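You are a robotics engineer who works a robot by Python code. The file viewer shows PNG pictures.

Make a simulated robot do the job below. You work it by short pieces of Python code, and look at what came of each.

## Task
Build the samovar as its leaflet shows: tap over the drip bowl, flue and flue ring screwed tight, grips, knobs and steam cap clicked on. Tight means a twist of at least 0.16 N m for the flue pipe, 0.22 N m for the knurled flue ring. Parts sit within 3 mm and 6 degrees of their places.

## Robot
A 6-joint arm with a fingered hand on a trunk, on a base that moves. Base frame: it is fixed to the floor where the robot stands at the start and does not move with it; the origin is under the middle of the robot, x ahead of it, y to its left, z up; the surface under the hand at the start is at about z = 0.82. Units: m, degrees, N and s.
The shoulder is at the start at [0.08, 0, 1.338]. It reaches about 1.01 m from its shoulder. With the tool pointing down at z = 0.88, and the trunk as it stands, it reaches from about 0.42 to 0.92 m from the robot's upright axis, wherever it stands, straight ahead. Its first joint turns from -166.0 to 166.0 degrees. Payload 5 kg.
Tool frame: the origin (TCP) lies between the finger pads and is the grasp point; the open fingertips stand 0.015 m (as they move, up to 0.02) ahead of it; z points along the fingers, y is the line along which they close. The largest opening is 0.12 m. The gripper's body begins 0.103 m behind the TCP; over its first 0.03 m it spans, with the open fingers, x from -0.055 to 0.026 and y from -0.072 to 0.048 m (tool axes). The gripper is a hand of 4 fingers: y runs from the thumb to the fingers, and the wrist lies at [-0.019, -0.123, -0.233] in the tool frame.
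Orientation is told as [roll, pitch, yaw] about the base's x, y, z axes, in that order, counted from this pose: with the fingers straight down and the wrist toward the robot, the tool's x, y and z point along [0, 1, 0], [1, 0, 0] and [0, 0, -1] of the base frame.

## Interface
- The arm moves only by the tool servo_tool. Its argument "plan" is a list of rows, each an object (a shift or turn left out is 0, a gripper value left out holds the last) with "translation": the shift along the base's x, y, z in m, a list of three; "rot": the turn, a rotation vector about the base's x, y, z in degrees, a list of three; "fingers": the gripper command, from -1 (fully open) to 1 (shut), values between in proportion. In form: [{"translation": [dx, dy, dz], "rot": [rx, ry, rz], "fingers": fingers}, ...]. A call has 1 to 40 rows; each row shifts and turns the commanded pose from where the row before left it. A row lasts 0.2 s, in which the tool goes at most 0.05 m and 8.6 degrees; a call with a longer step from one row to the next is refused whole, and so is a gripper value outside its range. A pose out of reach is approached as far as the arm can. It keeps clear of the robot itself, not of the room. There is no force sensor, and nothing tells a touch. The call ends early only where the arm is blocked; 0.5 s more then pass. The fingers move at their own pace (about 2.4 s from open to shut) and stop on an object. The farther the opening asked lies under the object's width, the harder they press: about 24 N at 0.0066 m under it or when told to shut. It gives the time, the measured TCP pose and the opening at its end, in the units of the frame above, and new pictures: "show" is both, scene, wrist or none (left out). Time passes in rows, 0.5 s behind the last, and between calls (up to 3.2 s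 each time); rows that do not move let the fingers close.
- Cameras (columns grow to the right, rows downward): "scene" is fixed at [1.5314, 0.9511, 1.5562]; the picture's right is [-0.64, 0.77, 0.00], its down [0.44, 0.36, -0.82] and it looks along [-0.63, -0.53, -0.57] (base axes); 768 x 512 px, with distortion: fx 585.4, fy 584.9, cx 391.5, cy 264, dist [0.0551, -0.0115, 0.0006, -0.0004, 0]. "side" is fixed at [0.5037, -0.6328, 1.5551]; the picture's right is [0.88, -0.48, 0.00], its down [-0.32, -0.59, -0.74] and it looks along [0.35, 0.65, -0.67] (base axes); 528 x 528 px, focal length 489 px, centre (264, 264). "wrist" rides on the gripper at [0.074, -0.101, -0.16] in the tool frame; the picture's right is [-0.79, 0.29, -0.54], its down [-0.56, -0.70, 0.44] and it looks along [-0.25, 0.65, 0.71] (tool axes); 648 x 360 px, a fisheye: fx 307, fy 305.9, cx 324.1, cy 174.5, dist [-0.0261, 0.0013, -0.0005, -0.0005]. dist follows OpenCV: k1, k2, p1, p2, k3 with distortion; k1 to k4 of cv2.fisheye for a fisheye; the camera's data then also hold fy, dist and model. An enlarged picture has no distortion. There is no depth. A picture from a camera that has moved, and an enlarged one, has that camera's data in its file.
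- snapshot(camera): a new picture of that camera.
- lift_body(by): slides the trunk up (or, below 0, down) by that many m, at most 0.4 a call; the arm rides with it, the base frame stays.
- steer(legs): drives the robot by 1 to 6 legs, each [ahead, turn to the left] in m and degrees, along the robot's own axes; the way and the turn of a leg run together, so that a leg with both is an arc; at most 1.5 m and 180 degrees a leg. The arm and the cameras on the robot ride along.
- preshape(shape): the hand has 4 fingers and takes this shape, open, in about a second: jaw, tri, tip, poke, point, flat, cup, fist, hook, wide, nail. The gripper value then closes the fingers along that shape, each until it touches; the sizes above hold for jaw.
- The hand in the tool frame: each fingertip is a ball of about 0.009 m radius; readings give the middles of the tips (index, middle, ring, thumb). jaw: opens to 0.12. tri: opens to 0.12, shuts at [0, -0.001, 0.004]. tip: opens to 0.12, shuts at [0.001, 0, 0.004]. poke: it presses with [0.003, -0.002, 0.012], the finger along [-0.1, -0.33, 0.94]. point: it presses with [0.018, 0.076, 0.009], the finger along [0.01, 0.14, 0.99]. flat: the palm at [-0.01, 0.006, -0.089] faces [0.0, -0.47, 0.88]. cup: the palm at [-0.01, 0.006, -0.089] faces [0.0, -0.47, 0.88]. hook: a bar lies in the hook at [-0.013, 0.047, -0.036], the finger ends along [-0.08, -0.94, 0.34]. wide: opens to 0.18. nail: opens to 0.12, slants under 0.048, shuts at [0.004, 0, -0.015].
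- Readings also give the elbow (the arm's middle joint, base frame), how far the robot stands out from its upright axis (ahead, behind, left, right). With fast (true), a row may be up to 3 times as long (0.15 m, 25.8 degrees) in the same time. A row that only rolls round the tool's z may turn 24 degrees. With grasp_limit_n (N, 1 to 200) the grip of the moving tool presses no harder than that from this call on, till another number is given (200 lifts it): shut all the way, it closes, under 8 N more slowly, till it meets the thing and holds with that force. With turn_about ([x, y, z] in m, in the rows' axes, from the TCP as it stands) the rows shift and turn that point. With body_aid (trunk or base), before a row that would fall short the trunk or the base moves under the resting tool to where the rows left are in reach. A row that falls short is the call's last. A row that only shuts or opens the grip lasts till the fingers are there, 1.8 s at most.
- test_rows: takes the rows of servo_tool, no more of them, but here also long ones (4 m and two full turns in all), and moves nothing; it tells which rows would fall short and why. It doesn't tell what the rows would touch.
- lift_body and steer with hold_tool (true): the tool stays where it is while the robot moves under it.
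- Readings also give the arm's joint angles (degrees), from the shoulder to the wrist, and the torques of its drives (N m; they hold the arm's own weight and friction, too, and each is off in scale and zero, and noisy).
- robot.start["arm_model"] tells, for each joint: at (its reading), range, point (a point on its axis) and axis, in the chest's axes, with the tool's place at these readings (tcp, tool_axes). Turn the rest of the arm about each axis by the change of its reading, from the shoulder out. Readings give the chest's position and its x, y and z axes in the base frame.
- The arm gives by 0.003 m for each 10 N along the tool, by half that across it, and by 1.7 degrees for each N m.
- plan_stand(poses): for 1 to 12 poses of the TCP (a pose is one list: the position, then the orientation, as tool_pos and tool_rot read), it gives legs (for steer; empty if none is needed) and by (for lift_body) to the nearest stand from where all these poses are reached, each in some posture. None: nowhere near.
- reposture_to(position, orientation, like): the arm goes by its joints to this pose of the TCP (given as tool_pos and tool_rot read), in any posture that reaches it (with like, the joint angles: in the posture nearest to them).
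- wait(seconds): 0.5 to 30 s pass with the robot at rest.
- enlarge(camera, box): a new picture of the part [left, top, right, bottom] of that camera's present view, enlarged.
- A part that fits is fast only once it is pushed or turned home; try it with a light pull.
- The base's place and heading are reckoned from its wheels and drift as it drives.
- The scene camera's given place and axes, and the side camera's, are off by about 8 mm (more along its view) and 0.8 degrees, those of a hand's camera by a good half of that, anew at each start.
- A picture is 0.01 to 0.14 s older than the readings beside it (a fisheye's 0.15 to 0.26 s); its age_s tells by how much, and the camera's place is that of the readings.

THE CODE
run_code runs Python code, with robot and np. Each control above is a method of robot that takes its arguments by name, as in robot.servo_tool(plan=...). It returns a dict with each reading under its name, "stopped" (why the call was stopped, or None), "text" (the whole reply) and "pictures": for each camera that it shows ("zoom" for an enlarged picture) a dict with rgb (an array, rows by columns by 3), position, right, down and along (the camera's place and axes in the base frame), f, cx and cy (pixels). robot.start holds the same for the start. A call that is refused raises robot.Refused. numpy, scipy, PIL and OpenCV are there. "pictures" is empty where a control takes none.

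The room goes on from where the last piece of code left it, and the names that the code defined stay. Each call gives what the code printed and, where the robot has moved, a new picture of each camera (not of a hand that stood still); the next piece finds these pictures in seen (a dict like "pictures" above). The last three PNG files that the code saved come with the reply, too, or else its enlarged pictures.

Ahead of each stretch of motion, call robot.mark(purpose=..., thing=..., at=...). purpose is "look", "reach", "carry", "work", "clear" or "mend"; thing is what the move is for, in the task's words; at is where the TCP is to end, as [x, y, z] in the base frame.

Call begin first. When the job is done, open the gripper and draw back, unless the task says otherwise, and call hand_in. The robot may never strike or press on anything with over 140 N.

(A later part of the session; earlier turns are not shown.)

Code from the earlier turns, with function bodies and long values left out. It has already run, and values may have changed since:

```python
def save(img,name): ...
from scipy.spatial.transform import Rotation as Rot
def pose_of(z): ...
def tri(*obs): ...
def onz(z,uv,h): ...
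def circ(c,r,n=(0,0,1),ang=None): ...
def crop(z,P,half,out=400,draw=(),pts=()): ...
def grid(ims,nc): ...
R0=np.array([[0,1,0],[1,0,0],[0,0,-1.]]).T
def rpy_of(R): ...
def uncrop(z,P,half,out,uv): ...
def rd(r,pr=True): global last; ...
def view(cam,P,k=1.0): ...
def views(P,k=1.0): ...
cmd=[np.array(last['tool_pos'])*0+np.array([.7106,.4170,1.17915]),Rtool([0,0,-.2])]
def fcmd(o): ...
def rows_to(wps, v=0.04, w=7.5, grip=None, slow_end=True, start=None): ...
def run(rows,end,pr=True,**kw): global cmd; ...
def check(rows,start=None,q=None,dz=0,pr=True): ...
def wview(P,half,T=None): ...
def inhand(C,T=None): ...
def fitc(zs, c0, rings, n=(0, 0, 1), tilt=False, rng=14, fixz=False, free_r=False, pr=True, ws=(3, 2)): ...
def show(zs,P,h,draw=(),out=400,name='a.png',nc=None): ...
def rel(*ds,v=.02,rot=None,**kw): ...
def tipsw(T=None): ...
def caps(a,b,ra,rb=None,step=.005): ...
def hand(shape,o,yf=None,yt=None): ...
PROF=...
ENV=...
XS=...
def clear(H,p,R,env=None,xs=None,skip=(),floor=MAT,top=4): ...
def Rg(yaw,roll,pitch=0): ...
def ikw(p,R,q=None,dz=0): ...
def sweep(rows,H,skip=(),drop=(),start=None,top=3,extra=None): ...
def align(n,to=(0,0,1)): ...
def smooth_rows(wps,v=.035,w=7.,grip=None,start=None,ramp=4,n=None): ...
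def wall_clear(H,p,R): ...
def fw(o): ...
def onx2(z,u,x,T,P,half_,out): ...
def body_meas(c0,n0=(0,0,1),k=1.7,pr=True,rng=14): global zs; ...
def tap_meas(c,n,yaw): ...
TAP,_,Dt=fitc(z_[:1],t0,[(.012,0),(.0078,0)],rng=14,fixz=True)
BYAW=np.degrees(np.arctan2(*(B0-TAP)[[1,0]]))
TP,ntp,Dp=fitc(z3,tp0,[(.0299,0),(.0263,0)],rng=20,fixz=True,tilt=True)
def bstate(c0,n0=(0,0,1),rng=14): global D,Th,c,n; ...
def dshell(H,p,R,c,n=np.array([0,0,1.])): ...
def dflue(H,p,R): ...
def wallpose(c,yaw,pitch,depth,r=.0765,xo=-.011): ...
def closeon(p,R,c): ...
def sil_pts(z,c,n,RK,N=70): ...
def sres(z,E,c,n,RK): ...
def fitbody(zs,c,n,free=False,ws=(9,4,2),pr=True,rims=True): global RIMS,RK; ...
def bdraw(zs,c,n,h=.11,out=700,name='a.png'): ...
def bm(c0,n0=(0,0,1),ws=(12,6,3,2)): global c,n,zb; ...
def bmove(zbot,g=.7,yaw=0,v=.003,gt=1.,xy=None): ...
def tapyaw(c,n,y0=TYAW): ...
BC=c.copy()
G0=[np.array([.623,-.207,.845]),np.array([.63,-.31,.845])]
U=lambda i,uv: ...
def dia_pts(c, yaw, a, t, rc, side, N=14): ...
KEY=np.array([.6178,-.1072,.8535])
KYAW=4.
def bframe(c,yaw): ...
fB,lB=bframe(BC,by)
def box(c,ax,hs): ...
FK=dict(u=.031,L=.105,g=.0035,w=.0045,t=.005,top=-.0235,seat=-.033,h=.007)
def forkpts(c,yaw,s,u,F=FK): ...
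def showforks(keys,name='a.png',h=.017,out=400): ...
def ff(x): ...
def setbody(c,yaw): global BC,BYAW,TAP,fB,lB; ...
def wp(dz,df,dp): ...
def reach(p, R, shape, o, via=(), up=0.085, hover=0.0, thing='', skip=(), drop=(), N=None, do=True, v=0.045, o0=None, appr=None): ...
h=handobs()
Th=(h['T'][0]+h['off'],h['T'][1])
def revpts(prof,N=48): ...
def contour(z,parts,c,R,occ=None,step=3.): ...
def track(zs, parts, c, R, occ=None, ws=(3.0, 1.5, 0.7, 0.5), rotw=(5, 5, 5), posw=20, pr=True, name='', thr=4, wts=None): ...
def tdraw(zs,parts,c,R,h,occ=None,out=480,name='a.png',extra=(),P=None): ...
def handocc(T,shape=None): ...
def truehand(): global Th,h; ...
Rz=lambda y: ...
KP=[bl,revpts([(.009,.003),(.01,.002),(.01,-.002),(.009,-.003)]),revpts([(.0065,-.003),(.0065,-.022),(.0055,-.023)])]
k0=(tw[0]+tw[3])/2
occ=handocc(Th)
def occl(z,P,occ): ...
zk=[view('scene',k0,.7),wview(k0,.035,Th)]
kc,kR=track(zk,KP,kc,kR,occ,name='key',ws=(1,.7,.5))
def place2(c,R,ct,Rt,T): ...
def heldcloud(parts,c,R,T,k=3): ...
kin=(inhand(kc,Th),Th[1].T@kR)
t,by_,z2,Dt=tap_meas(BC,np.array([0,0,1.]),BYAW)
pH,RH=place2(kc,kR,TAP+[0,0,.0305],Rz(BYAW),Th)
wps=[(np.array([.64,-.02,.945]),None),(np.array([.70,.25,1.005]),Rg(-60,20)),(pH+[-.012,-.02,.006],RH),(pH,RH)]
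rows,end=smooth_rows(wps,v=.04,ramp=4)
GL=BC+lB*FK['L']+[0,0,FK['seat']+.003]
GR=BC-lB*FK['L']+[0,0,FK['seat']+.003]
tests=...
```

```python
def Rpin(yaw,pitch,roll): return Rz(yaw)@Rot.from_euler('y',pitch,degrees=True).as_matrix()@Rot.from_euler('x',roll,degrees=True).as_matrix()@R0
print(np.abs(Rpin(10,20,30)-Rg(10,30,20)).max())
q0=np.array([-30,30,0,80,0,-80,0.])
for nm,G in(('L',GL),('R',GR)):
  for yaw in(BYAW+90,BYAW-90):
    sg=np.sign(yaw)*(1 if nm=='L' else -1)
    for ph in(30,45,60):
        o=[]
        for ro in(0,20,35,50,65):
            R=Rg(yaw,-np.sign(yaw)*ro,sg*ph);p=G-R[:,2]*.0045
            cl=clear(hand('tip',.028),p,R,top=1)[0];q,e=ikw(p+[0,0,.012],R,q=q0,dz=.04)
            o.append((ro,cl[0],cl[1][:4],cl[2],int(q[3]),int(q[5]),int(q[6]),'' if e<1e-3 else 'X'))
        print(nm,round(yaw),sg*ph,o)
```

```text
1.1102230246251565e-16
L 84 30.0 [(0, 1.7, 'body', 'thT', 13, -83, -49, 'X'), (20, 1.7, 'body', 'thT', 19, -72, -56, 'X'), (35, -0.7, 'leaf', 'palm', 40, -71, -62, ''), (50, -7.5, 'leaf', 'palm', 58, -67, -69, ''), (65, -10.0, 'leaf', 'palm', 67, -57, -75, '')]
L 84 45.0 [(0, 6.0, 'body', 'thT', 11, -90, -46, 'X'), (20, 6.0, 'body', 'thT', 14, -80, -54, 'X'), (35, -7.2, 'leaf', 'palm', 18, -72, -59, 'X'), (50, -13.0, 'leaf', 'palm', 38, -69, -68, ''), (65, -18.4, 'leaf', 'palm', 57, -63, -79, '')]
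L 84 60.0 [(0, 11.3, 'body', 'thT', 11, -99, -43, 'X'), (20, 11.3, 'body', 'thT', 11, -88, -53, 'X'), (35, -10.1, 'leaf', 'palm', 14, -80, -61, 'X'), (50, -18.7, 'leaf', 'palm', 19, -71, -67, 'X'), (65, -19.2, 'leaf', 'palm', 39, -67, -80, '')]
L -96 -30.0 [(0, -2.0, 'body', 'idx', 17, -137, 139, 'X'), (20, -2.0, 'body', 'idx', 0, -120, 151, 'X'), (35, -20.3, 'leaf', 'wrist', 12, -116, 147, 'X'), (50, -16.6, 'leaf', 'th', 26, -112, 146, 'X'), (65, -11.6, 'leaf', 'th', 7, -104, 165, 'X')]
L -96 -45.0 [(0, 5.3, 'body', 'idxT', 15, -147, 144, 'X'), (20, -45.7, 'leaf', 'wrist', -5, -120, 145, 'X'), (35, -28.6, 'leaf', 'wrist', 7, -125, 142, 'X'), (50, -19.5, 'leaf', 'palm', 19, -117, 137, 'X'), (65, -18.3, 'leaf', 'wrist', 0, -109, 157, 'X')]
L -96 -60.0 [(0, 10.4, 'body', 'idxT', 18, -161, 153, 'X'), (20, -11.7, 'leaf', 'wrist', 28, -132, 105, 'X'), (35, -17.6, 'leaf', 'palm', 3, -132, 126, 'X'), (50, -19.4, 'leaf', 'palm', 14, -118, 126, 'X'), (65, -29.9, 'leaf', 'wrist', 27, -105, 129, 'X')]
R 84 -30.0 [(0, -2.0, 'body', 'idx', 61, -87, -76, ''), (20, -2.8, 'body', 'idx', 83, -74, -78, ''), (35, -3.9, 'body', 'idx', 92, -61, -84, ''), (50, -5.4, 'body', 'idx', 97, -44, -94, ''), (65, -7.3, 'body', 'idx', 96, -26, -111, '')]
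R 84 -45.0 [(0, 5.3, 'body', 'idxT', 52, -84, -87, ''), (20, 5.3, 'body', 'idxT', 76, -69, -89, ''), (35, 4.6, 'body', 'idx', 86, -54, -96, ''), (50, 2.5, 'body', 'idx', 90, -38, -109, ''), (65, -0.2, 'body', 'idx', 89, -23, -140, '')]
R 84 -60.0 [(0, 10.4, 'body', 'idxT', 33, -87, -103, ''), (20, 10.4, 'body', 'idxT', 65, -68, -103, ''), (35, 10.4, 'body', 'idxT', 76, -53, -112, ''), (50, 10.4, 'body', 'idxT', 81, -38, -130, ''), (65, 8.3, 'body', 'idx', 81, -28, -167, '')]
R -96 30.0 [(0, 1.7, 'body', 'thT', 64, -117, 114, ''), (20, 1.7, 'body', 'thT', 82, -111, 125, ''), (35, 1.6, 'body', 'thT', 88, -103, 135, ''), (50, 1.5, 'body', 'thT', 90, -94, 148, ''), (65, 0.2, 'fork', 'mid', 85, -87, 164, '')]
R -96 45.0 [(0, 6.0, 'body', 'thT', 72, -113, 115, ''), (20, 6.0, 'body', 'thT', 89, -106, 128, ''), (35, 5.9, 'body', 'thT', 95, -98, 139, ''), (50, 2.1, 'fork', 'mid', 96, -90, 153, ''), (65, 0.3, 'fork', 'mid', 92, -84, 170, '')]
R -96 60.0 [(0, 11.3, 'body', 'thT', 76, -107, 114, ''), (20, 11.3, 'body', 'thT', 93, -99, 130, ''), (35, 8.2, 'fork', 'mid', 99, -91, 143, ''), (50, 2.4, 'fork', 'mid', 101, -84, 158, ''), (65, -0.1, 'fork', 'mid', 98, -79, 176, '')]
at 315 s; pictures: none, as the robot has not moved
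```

```python
wps=[(np.array([.635,-.03,.94]),None),(np.array([.70,.24,.998]),Rg(-58,20)),(pH+[-.014,-.025,.003],Rg(-67,20)),(pH,RH)]
rows,end=smooth_rows(wps,v=.04,ramp=4);Q=check(rows);sweep(rows,hand('tip',.016),drop=('key',),extra=heldcloud(KP,kc,kR,Th),top=4)
assert Q[:,5].min()>-112.5
run(rows,end);ENV.pop('key');PROF['kh']=[(.0115,0),(.0115,.015)];ENV['kh']=('kh',np.r_[KEY[:2],.83])
def kmeas(ws=(1.5,1,.7,.5)):
    global kc,kR,zk,occ
    truehand();k0=Th[0]+Th[1]@kin[0];occ=handocc(Th);zk=[view('side',k0-[0,0,.01],.7),wview(k0-[0,0,.01],.04,Th)]
    kc,kR=track(zk,KP,k0,Th[1]@kin[1],occ,name='key',ws=ws,posw=300);print('  in hand',np.round(inhand(kc,Th)*1e3,1),'tip-tap',np.round((kc-kR[:,2]*.0245-TAP)*1e3,1),'open',last['opening'])
    tdraw(zk,KP,kc,kR,.04,occ,out=700,extra=[circ(TAP,.012)[::3],circ(TAP,.0078)[::3]],P=kc-[0,0,.008])
kmeas()
```

```text
17 rows; qmin [ -49.  -14.   77.  -45. -111.   46.] qmax [ 13.  37. 133. -11. -74. 106.] step 8.0 err 0.0 OK
 sweep [(6.0, 'tap', 'held', 16), (14.1, 'pipe', 'held', 16), (16.3, 'body', 'idx', 16), (36.0, 'floor', 'held', 0)]
t 318.6 pos [0.7407, 0.3652, 0.9989] rot [19.4, -0.5, -69.4] open 0.0141 stop None 
 q [-48.6, 36.7, 0.0, 78.0, -45.1, -111.0, 106.0] tau [-0.66, 32.94, 1.13, 8.27, -1.76, 0.41, -0.04] chest [0.1307, 0.0006, 1.4059] 
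 tips [[0.0023, 0.0162, 0.0055], [-0.0106, -0.0018, -0.0685], [-0.0329, -0.0057, -0.0784], [0.0013, -0.0166, 0.0027]]
 meas-cmd mm [-1.5 -0.8  1.3] deg [ 0.21 -0.28 -0.01] 
  key [0.7422 0.365  0.995 ] tilt [ 0.51 -3.39] yaw -8.2 inl [(45, 63), (105, 113)]
  in hand [1.2 1.  3.4] tip-tap [-1.8  0.2  5.6] open 0.0141
at 319 s; pictures: scene, wrist, side, a.png
```

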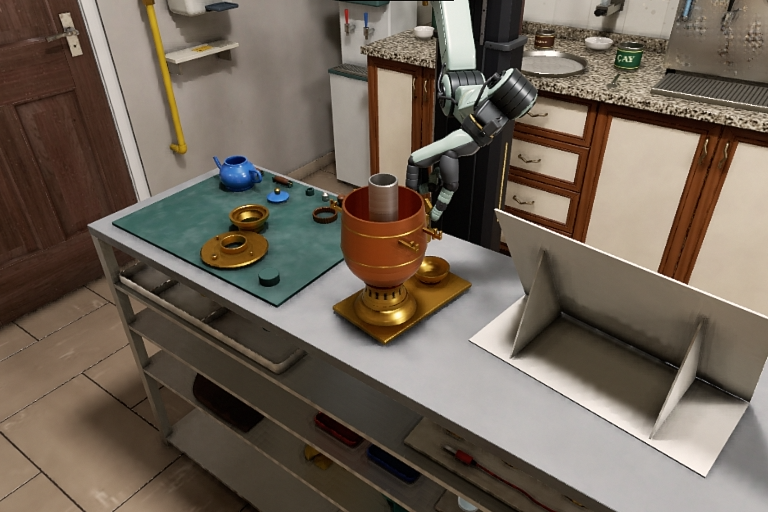

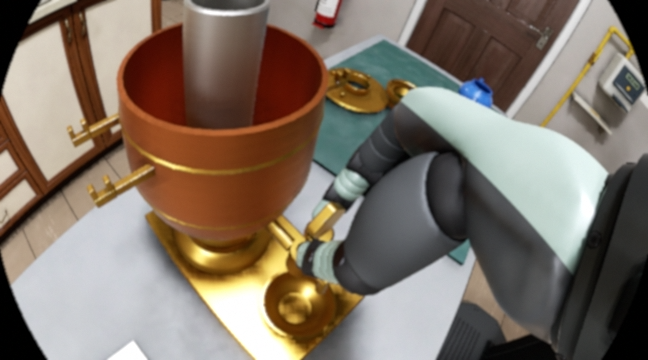

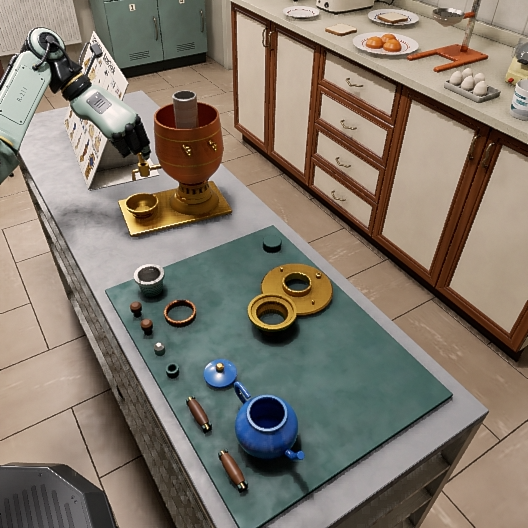

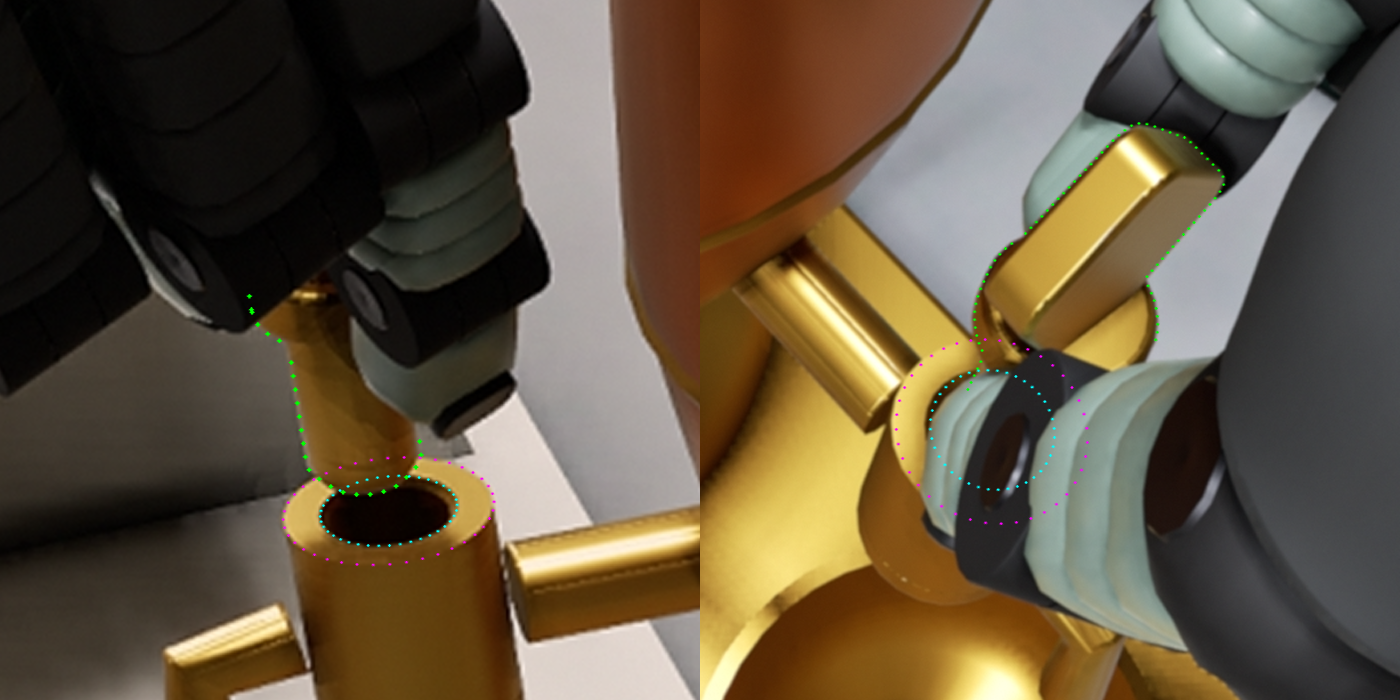

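```python
tip=kc-kR[:,2]*.0245
A=Rz(2.)@Rot.from_rotvec(.6*Rot.from_matrix(align(kR[:,2])).as_rotvec()).as_matrix()
t1=np.r_[tip[:2]+.8*(TAP-tip)[:2],TAP[2]+.003];p1=t1+A@(cmd[0]-tip);R1=A@cmd[1]
rows,end=rows_to([(p1,R1),(p1-[0,0,.0185],R1)],v=.004,w=2);check(rows);run(rows,end,pr=False)
kin=(inhand(kc,Th),Th[1].T@kR);kmeas();print(last['fingertips'],last['joint torques'])
```

```text
8 rows; qmin [ -49.   36.   75.  -46. -111.  104.] qmax [ -49.   37.   77.  -46. -108.  106.] step 1.0 err 0.0 OK
 meas-cmd mm [-0.2 -0.9 -0. ] deg [ 0.2  -0.2  -0.21] 
  key [0.7444 0.3666 0.9734] tilt [-0.32 -0.6 ] yaw -5.6 inl [(17, 29), (104, 112)]
  in hand [1.1 0.5 3.7] tip-tap [  0.7   0.6 -16. ] open 0.0126
[[0.0023, 0.0162, 0.0055], [-0.0104, -0.0029, -0.0698], [-0.0329, -0.0057, -0.0784], [0.0001, -0.0185, 0.0044]] [-0.97, 33.19, 1.45, 8.13, -1.83, 0.35, 0.06]
at 321 s; pictures: scene, wrist, side, a.png
```

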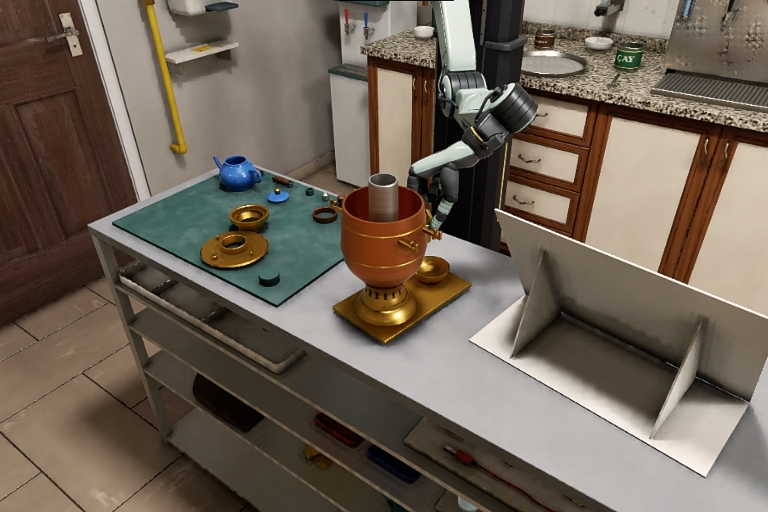

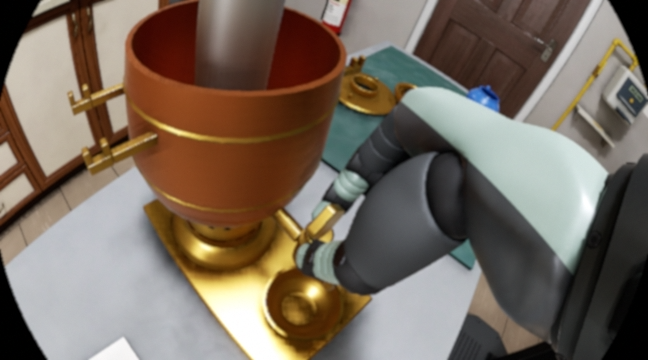

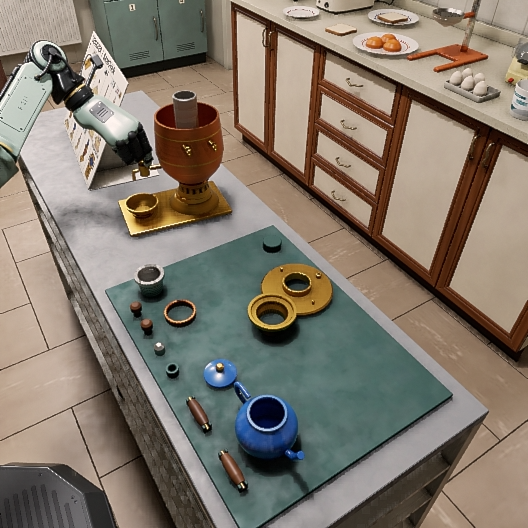

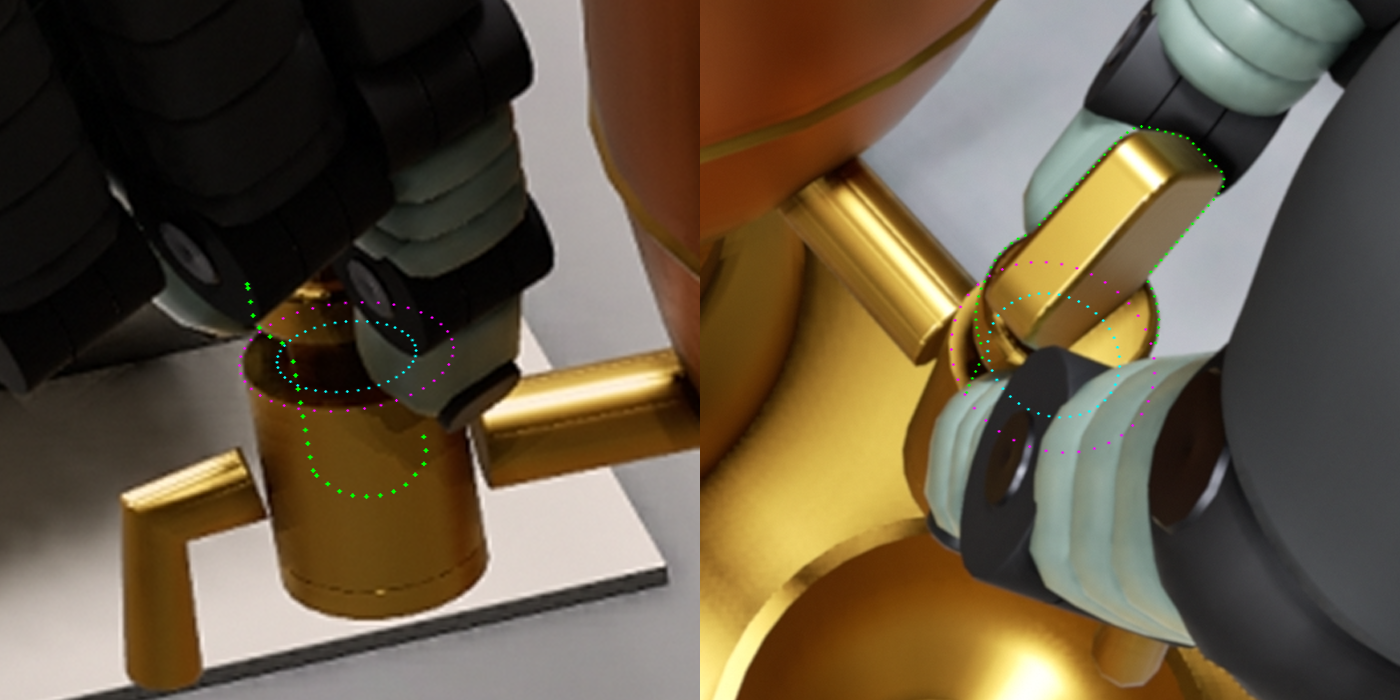

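```python
rel([0,0,-.0015],pr=False)
robot.mark(purpose='clear',thing='tap key',at=[0.70,0.33,1.02])
run([{'fingers':fcmd(.038)}],cmd,pr=False);print(last['opening'],last['fingertips'])
truehand();occ=handocc(Th);zk=[view('side',TAP,.7),wview(TAP,.04,Th)]
kc,kR=track(zk,KP[:2],TAP+[0,0,.003],Rz(BYAW),occ,name='key',ws=(2,1,.7,.5),posw=300);print(np.round((kc-TAP)*1e3,1))
tdraw(zk,KP[:2],kc,kR,.04,occ,out=520)
# wooden grips: axis along local x
def revx(prof,N=40): return revpts(prof,N)[:,[2,0,1]]
def gparts(rm=.0098,re=.0068,Lb=.0255,Lm=.011,rp=.003,Lp=.035): return [revx([(re,-Lb),(rm,-Lm),(rm,Lm),(re,Lb)]),revx([(rp*.8,-Lp),(rp,-Lp+.0006),(rp,Lp-.0006),(rp*.8,Lp)])]
GP=gparts();zg=[views(g,1.) for g in G0]
V=lambda i,j,uv:(zg[i][j],uncrop(zg[i][j],G0[i],.055,600,uv))
print('near pin end',onz(*V(0,0,(392,450)),.84),onz(*V(1,0,(417,1090-600)),.84),'far pin end',onz(*V(0,1,(1028-600,376)),.84),onz(*V(1,1,(1000-600,965-600)),.84))
print(tri(V(0,0,(230,181)),V(0,1,(428,376))),tri(V(1,0,(240,196)),V(1,1,(400,365))))
```

```text
meas-cmd mm [0.7 0.5 0.3] deg [ 0.2  -0.2  -0.21] 
 meas-cmd mm [0.6 0.3 0.5] deg [ 0.2  -0.2  -0.21] 
0.0398 [[0.001, 0.0289, 0.0049], [-0.0125, -0.0051, -0.0565], [-0.0331, -0.0075, -0.0657], [-0.0004, -0.03, 0.0044]]
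  key [0.7444 0.3678 0.966 ] tilt [ 0.3  -2.87] yaw -2.41 inl [(35, 46), (119, 148)]
[0.5 1.5 1.1]
near pin end [ 0.6265 -0.2396  0.84  ] [ 0.634 -0.349  0.84 ] far pin end [ 0.6225 -0.1736  0.84  ] [ 0.6297 -0.2832  0.84  ]
(array([ 0.6222, -0.1743,  0.8396]), np.float64(0.00011473429244900582)) (array([ 0.6296, -0.2839,  0.8396]), np.float64(0.00032667947828463723))
at 323 s; pictures: scene, wrist, side, a.png
```

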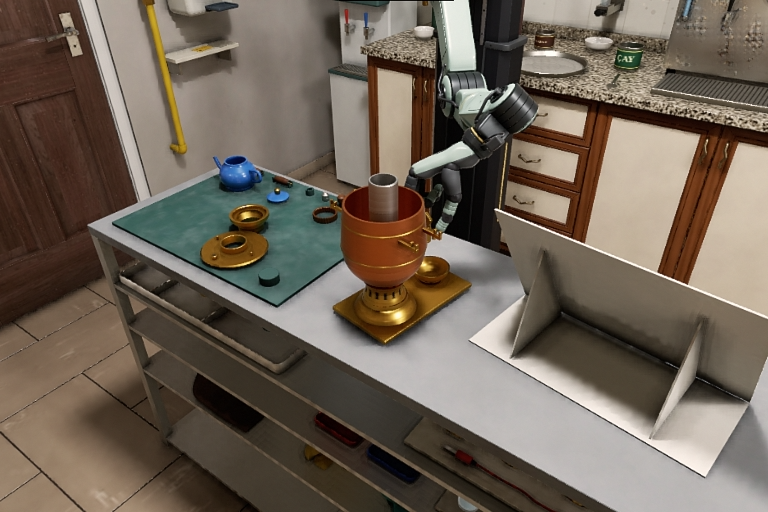

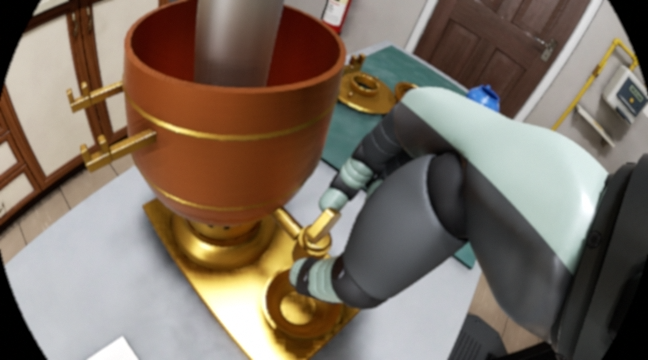

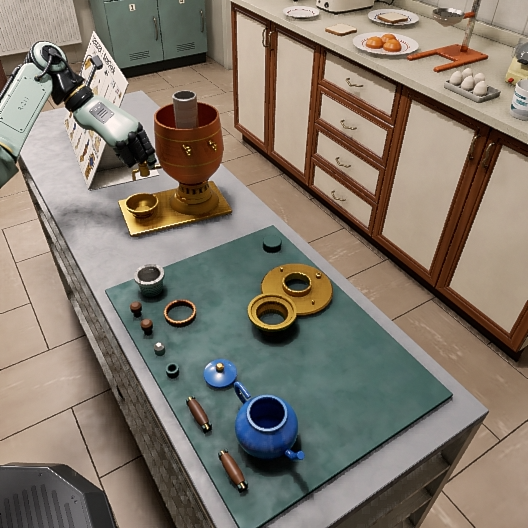

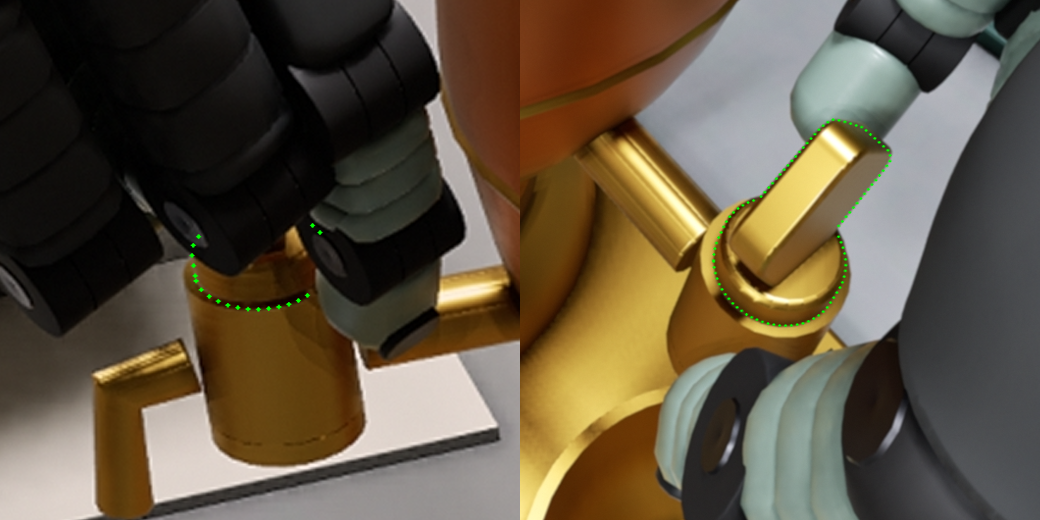

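```python
GP=gparts(Lp=.033,Lb=.025);GS=[]
zg=[views(g,1.) for g in G0]
for i,c0 in enumerate(([.6244,-.2067,.8398],[.6318,-.316,.8398])):
    GS.append(track(zg[i] if i==0 else zg[i][:1],GP,c0,Rz(93.6),None,name='grip',ws=(1.5,1,.6),rotw=(1e3,30,5),posw=(20,20,2000)))
save(grid([crop(zg[i][j],GS[i][0],.045,600,draw=[contour(zg[i][j],GP,*GS[i],step=6)[0]@GS[i][1].T+GS[i][0]]) for i,j in((0,0),(0,1),(1,0))],3),'g.png')
ztp=views(TP-[0,0,.02],1.7);TP,_,Dt=fitc(ztp,TP,[(.0299,0),(.0263,0)],rng=10);show(ztp,TP-[0,0,.025],.095,draw=Dt,out=700,name='t.png')
```

```text
grip [ 0.6241 -0.207   0.8395] tilt [ 0.01 -0.21] yaw 94.08 inl [(146, 219), (82, 127)]
  grip [ 0.6314 -0.3166  0.8398] tilt [ 0.03 -0.46] yaw 94.09 inl [(161, 235)]
 fit [ 0.7029 -0.291   0.9032] tilt deg [-0. -0.] r [0.0299 0.0263] inl [239, 168]
at 323 s; pictures: g.png, t.png
```

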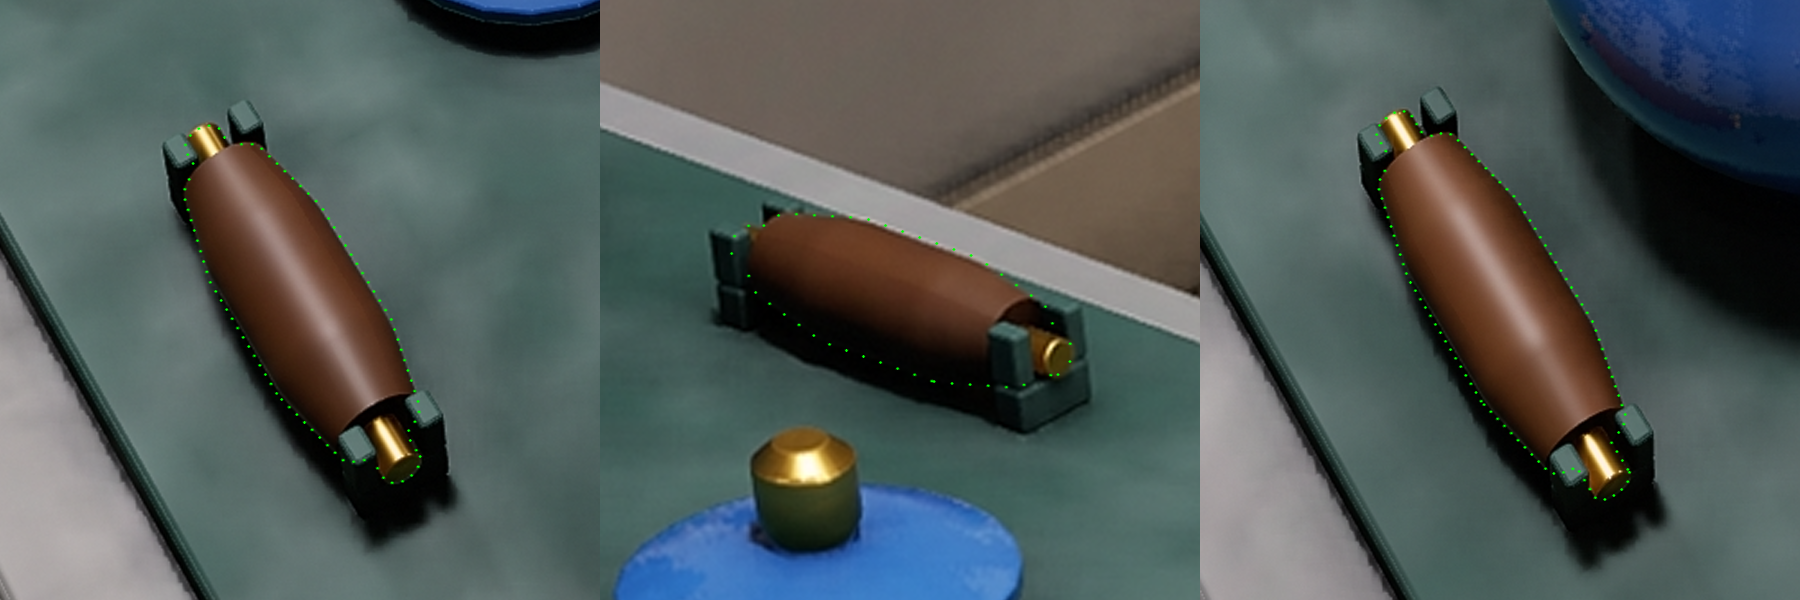

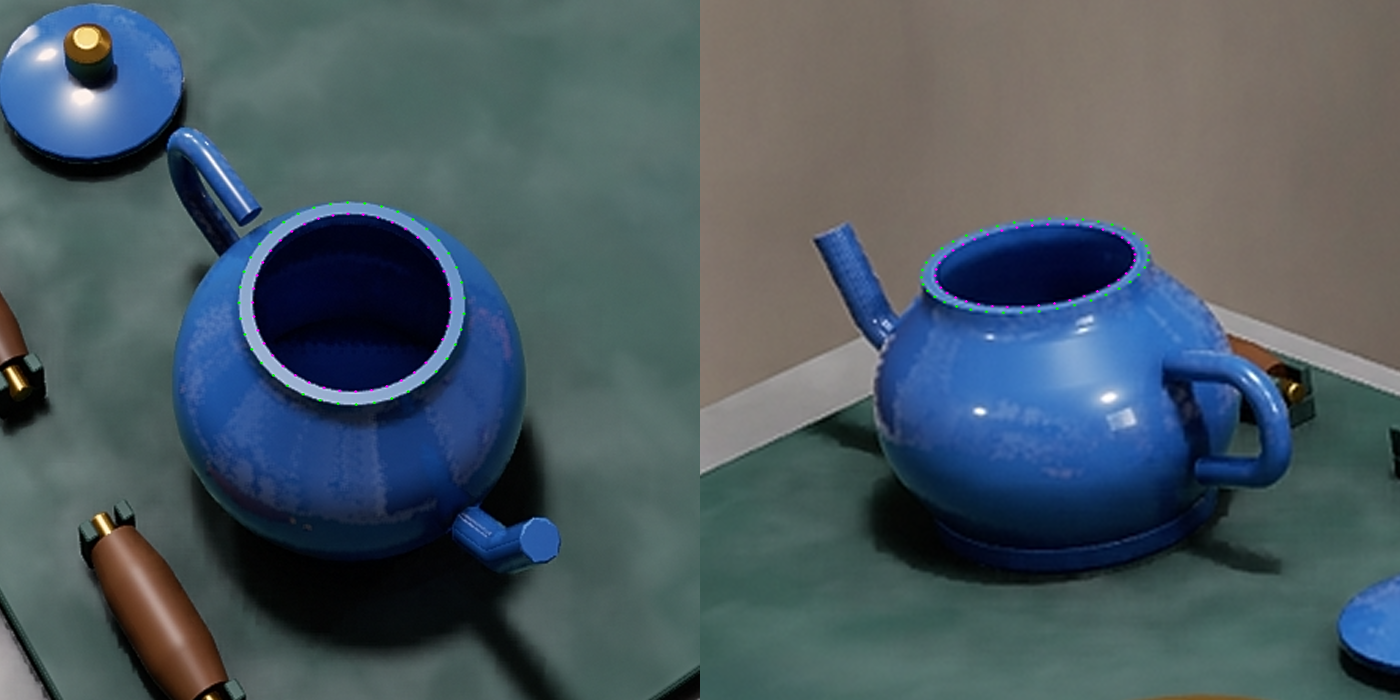

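```python
W_=lambda j,uv:(ztp[j],uncrop(ztp[j],TP-[0,0,.025],.095,700,uv))
sp,e1=tri(W_(0,(540,540)),W_(1,(132,231)));h1,e2=tri(W_(0,(250,213)),W_(1,(470,368)));print(sp,e1,h1,e2)
TPY=np.degrees(np.arctan2(*(TP-sp)[[1,0]]));print('handle direction',TPY,np.degrees(np.arctan2(*(h1-TP)[[1,0]])),np.linalg.norm((sp-TP)[:2]),np.linalg.norm((h1-TP)[:2]))
def potxs(c,yaw):
    u=np.array([np.cos(np.radians(yaw)),np.sin(np.radians(yaw)),0]);pl=lambda pts,r:np.vstack([caps(c+u*a[0]+[0,0,a[1]],c+u*b[0]+[0,0,b[1]],r) for a,b in zip(pts[:-1],pts[1:])])
    return np.vstack([pl([(.04,-.017),(.068,-.012),(.078,-.02),(.076,-.04),(.065,-.048),(.045,-.048)],.0045),pl([(-.045,-.04),(-.066,-.03),(-.08,-.002)],.006)])
XS['pot']=potxs(TP,TPY);ENV['teapot']=('teapot',np.r_[TP[:2],.83])
show(ztp,TP-[0,0,.025],.095,draw=[XS['pot'][:,:3]],out=400,name='t.png')
def gripxs(c,R,holder=True):
    P=[np.r_[c+R[:,0]*t,r] for t,r in zip(np.linspace(-.02,.02,9),[.0075,.0085,.009,.0092,.0092,.0092,.009,.0085,.0075])]+[np.r_[c+R[:,0]*t,.003] for t in(-.03,-.027,.027,.03)]
    return np.array(P)
def holdxs(c,R): return np.array([np.r_[c[:2]+R[:2,0]*t+R[:2,1]*s,z,.0025] for t in(-.0289,.0289) for s in(-.0068,.0068) for z in(.833,.838,.843)])
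for i in(0,1): XS['grip%d'%i]=gripxs(*GS[i]);XS['hold%d'%i]=holdxs(*GS[i])
PROF['tkey']=[(.01,0),(.01,.006),(.005,.007),(.0143,.021),(.003,.036)];ENV['tkey']=('tkey',TAP.copy())
Rp=Rg(94.08-180,0,-.8);pp=GS[0][0]+[0,0,.0017]-Rp[:,2]*.0045
xh=cmd[1][:,0]*[1,1,0];xh/=np.linalg.norm(xh)
via=[(cmd[0]-xh*.035+[0,0,.006],None),(np.array([.665,.22,.975]),Rg(-62,16)),(np.array([.635,-.05,.945]),Rg(-72,6))]
reach(pp,Rp,'tip',.082,via=via,up=.05,hover=.005,o0=.04,do=False)
```

```text
[ 0.7142 -0.3678  0.8952] 5.898489452517403e-06 [ 0.6973 -0.2445  0.885 ] 0.0006105591961984966
handle direction 98.36783611558626 96.86205537692584 0.07765169093369166 0.04679506130899774
17 rows; qmin [ -50.    2.   77.  -47. -114.   61.] qmax [  12.   35.  125.  -37. -102.  106.] step 10.0 err 0.0 OK
 sweep [(9.7, 'tap', 'idxT', 0), (10.0, 'tkey', 'idxT', 0), (11.7, 'pipe', 'thT', 1)]
6 rows; qmin [  12.    3.  107.  -37. -102.   61.] qmax [ 12.   5. 112. -36. -96.  65.] step 2.0 err 0.0 OK
 at grasp [(2.5, 'floor', 'thT'), (8.1, 'grip0', 'thT'), (10.7, 'hold0', 'idxT')]
at 323 s; pictures: t.png
```

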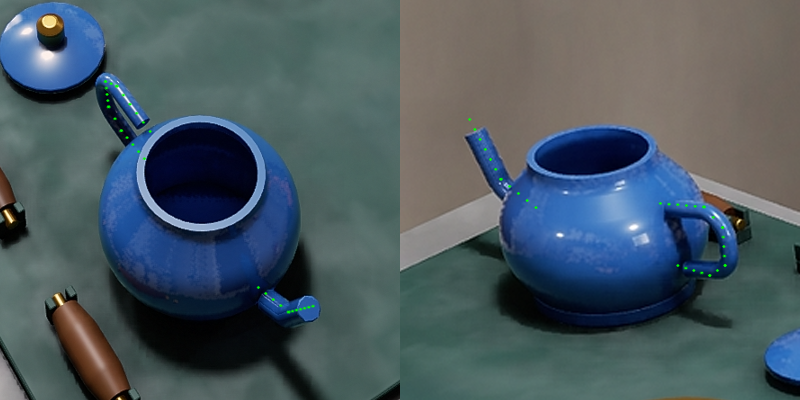

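```python
def glide(wps,o=None,ofrom=0,v=.045,w=8,ramp=3,shape=None,drop=(),extra=None,do=True,lim=-113.5,N=None,top=3):
    rows,end=smooth_rows(wps,v=v,w=w,ramp=ramp)
    if o is not None:
        for r in rows[ofrom:]: r['fingers']=fcmd(o)
    Q=check(rows);sh=shape or last['shape'];o_=max(.01,last['opening'])
    sweep(rows,hand(sh,o_),drop=drop,extra=extra,top=top)
    if o is not None:
        p,R=[a.copy() for a in cmd]
        for r in rows[:ofrom]: p=p+r['translation'];R=Rot.from_rotvec(r['rot'],degrees=True).as_matrix()@R
        sweep(rows[ofrom:],hand(sh,o),drop=drop,start=[p,R],top=top)
    if do:
        assert Q[:,5].min()>lim and Q[:,3].min()>8;run(rows,end,pr=False,**({} if N is None else {'grasp_limit_n':N}));print(' open',last['opening'],last['fingertips'])
    return rows,end
wps=[(cmd[0]-xh*.035+[0,0,.004],None),(np.array([.675,.22,.955]),Rg(-58,22)),(np.array([.64,-.03,.925]),Rg(-62,12)),(pp+[0,.01,.05],Rg(-84,2)),(pp+[0,0,.03],Rp),(pp+[0,0,.005],Rp)]
_=glide(wps,o=.082,ofrom=5,v=.04,ramp=4,do=False)
```

```text
21 rows; qmin [ -50.   -4.   76.  -47. -111.   61.] qmax [ 12.  35. 127. -31. -96. 106.] step 9.0 err 0.0 OK
 sweep [(-5.1, 'grip0', 'idxT', 20), (-3.8, 'hold0', 'idxT', 20), (7.6, 'floor', 'idxT', 20)]
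 sweep [(7.5, 'floor', 'thT', 15), (9.2, 'grip0', 'thT', 15), (10.9, 'hold0', 'thT', 15)]
at 323 s; pictures: none, as the robot has not moved
```

```python
robot.mark(purpose='reach',thing='wooden grip',at=[float(x) for x in pp])
_=glide(wps,o=.082,ofrom=5,v=.04,ramp=4)
def pinchoff(c):
    truehand();tw=tipsw(Th);d=(tw[0]+tw[3])/2-c;print(' mid-part mm',np.round(d*1e3,1),'tool axes',np.round(d@Th[1]*1e3,1),'idx-th',np.round((tw[0]-tw[3])*1e3,1),'hand off',np.round(h['off']*1e3,1),len(h['obs']));return d,tw
d,tw=pinchoff(GS[0][0])
zq=views(GS[0][0],1.1)+[wview(GS[0][0],.06,Th)];show(zq,GS[0][0]+[0,0,.005],.06,draw=[tw[[0,3]]],out=520)
zk=[view('side',TAP,.7)];kc,kR=track(zk,KP[:2],TAP+[0,0,.003],Rz(BYAW),None,name='key',ws=(2,1,.7,.5),posw=(300,1000,300),rotw=(30,30,2));print(np.round((kc-TAP)*1e3,1));tdraw(zk,KP[:2],kc,kR,.035,None,out=500,name='b.png',P=TAP+[0,0,.008])
```

```text
21 rows; qmin [ -50.   -4.   76.  -47. -111.   61.] qmax [ 12.  35. 127. -31. -96. 106.] step 9.0 err 0.0 OK
 sweep [(-5.1, 'grip0', 'idxT', 20), (-3.8, 'hold0', 'idxT', 20), (7.6, 'floor', 'idxT', 20)]
 sweep [(7.5, 'floor', 'thT', 15), (9.2, 'grip0', 'thT', 15), (10.9, 'hold0', 'thT', 15)]
 meas-cmd mm [-1.3 -2.1  2.3] deg [ 0.   -0.   -0.08] 
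 open 0.0825 [[0.0004, 0.0497, 0.0054], [-0.0125, -0.0047, -0.0564], [-0.033, -0.0081, -0.065], [-0.0003, -0.0508, 0.0044]]
 mid-part mm [-2.  -1.6  8.6] tool axes [-2.1  1.6 -8.6] idx-th [   7.7 -100.2    0.4] hand off [-0.7 -0.  -0. ] 2
  key [0.7437 0.3663 0.9679] tilt [ 0.2  -0.42] yaw -2.31 inl [(141, 167)]
[-0.1 -0.   3. ]
at 328 s; pictures: scene, wrist, side, a.png, b.png
```

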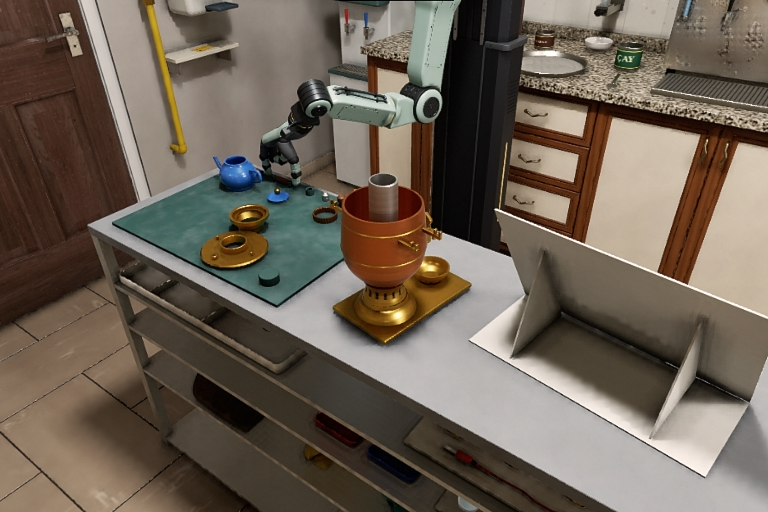

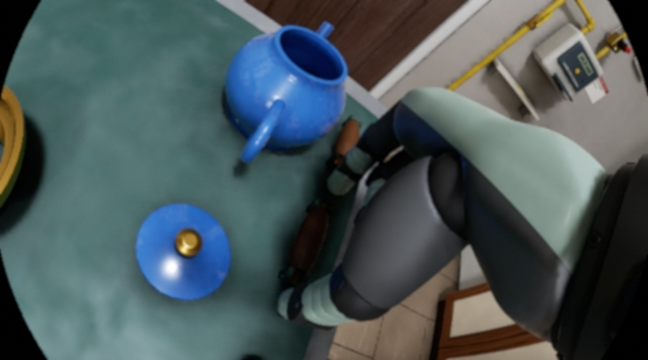

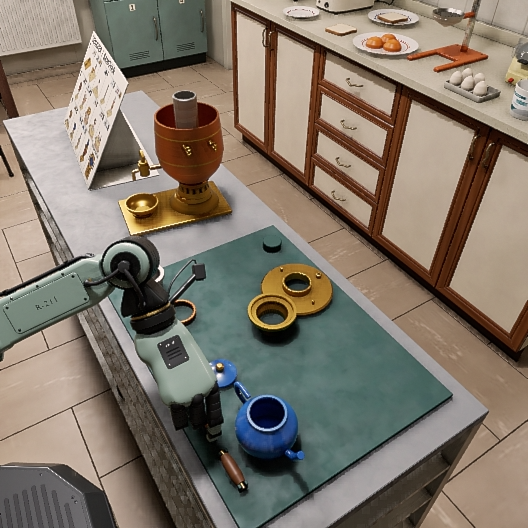

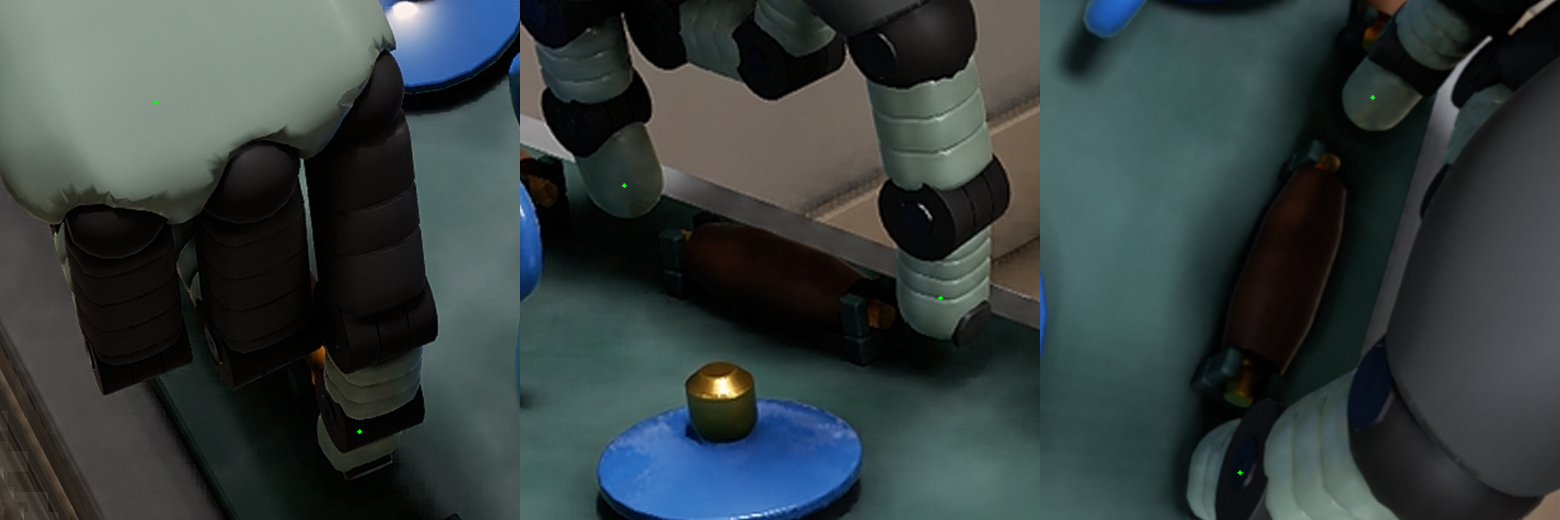

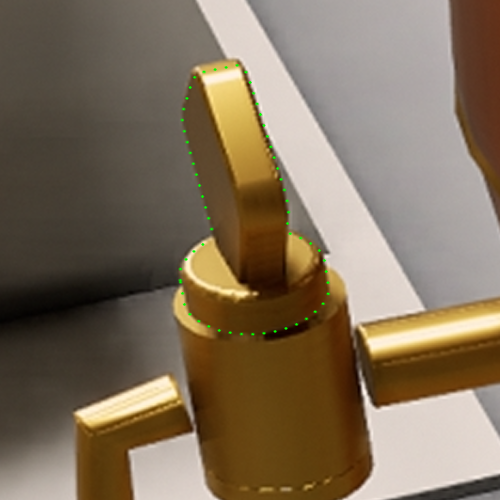

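```python
rel([.0015,.0012,-.0066],v=.003,grip=.075,pr=False);print(last['opening'],last['fingertips'])
d,tw=pinchoff(GS[0][0])
zq=views(GS[0][0],1.1)+[wview(GS[0][0],.06,Th)];show(zq[1:],GS[0][0]+[0,0,.005],.055,draw=[tw[[0,3]]],out=640)
```

```text
meas-cmd mm [-0.7 -2.3  0.6] deg [-0.    0.    0.02] 
0.0745 [[-0.0001, 0.0456, 0.005], [-0.0118, -0.0051, -0.055], [-0.033, -0.0081, -0.065], [0.0002, -0.0469, 0.0044]]
 mid-part mm [-0.3 -0.1  0.7] tool axes [-0.3  0.1 -0.7] idx-th [  6.3 -92.3   0.7] hand off [-1.1  0.3  0.2] 2
at 329 s; pictures: scene, wrist, side, a.png
```

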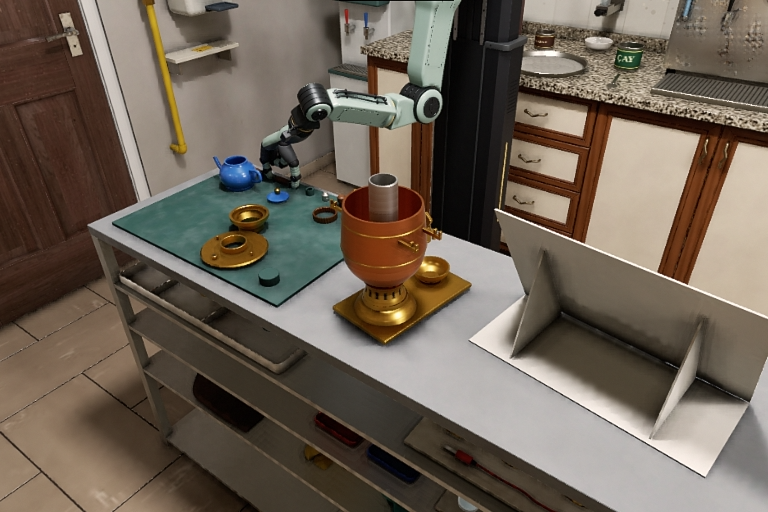

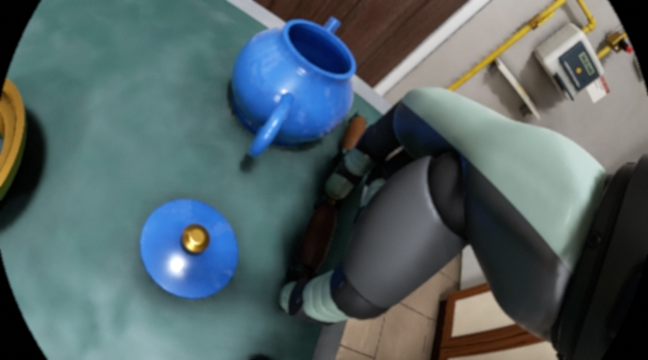

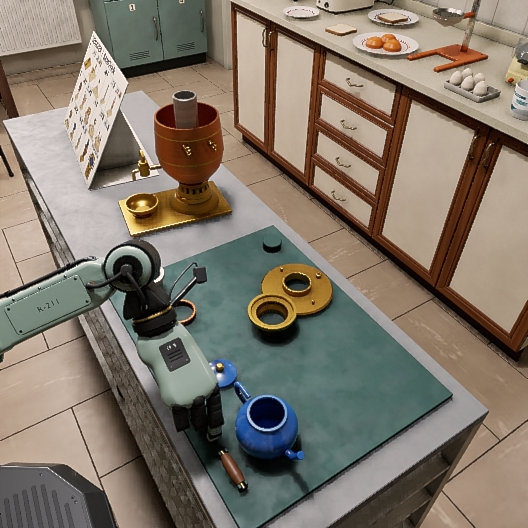

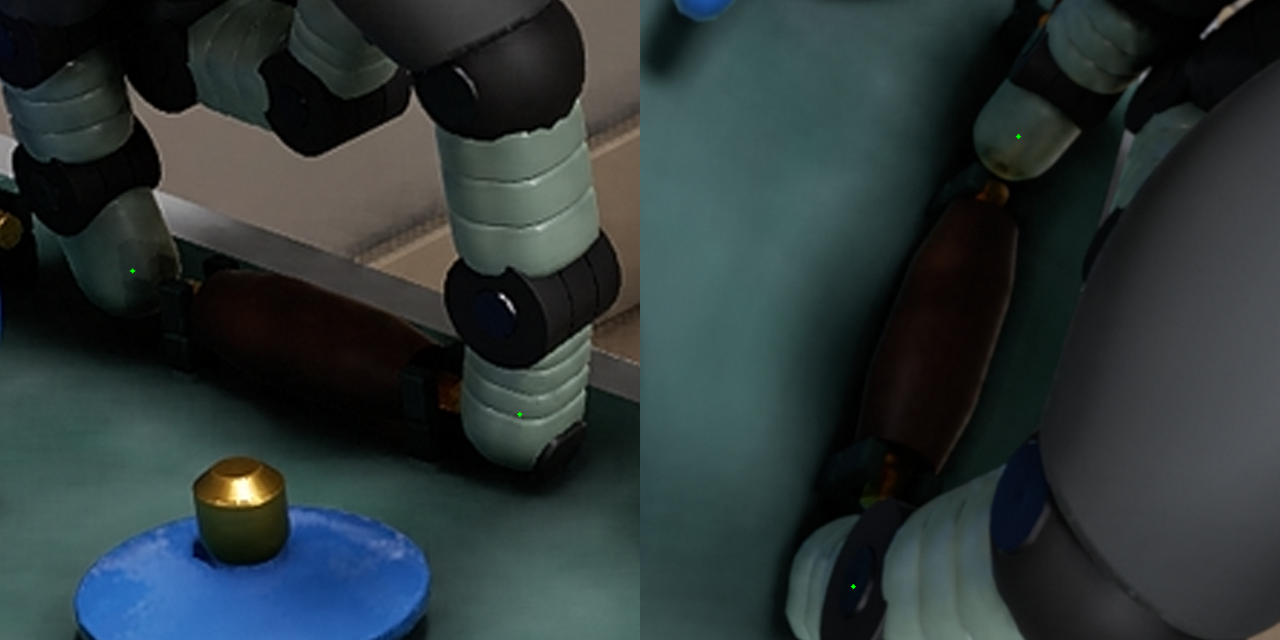

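```python
run([{'fingers':1.0}],cmd,pr=False,grasp_limit_n=9);print(last['opening'],last['fingertips'])
assert .058<last['opening']<.069
robot.mark(purpose='carry',thing='wooden grip',at=[float(x) for x in GR])
rel([0,0,.028],v=.007,pr=False);print(last['opening'],last['fingertips'])
def gmeas(cams=('scene',),R0_=None,ws=(2,1.2,.7,.5),c0=None,out=640,parts=None):
    global gc,gR,zq,occ
    truehand();tw=tipsw(Th);occ=handocc(Th);c0=(tw[0]+tw[3])/2 if c0 is None else c0
    if R0_ is None: x=tw[0]-tw[3];x/=np.linalg.norm(x);y=np.cross([0,0,1],x);y/=np.linalg.norm(y);R0_=np.c_[x,y,np.cross(x,y)]
    zq=[view(cm,c0,1.) for cm in cams]+[wview(c0,.055,Th)];gc,gR=track(zq,GP,c0,R0_,occ,name='grip',ws=ws,rotw=(1e3,5,5),posw=100)
    print('  slope deg',round(np.degrees(gR[2,0]),2),'from tips mm',np.round((gc-(tw[0]+tw[3])/2)@Th[1]*1e3,1),'open',last['opening']);tdraw(zq,GP,gc,gR,.05,occ,out=out)
gmeas()
```

```text
meas-cmd mm [-0.8 -2.4  0.6] deg [ 0.   -0.   -0.08] 
0.0611 [[-0.0003, 0.039, 0.0043], [-0.0115, -0.0044, -0.0637], [-0.0336, -0.0078, -0.0724], [0.0005, -0.0417, 0.0043]]
 meas-cmd mm [ 0.4 -2.2 -0.3] deg [ 0.   -0.   -0.08] 
0.0609 [[-0.0003, 0.039, 0.0043], [-0.012, -0.0032, -0.0703], [-0.0332, -0.0049, -0.0761], [0.0005, -0.0417, 0.0043]]
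  grip [ 0.6251 -0.2066  0.8663] tilt [-0.    0.12] yaw -86.04 inl [(61, 115), (152, 190)]
  slope deg 0.12 from tips mm [0.4 0.8 1.4] open 0.0609
at 332 s; pictures: scene, wrist, side, a.png
```

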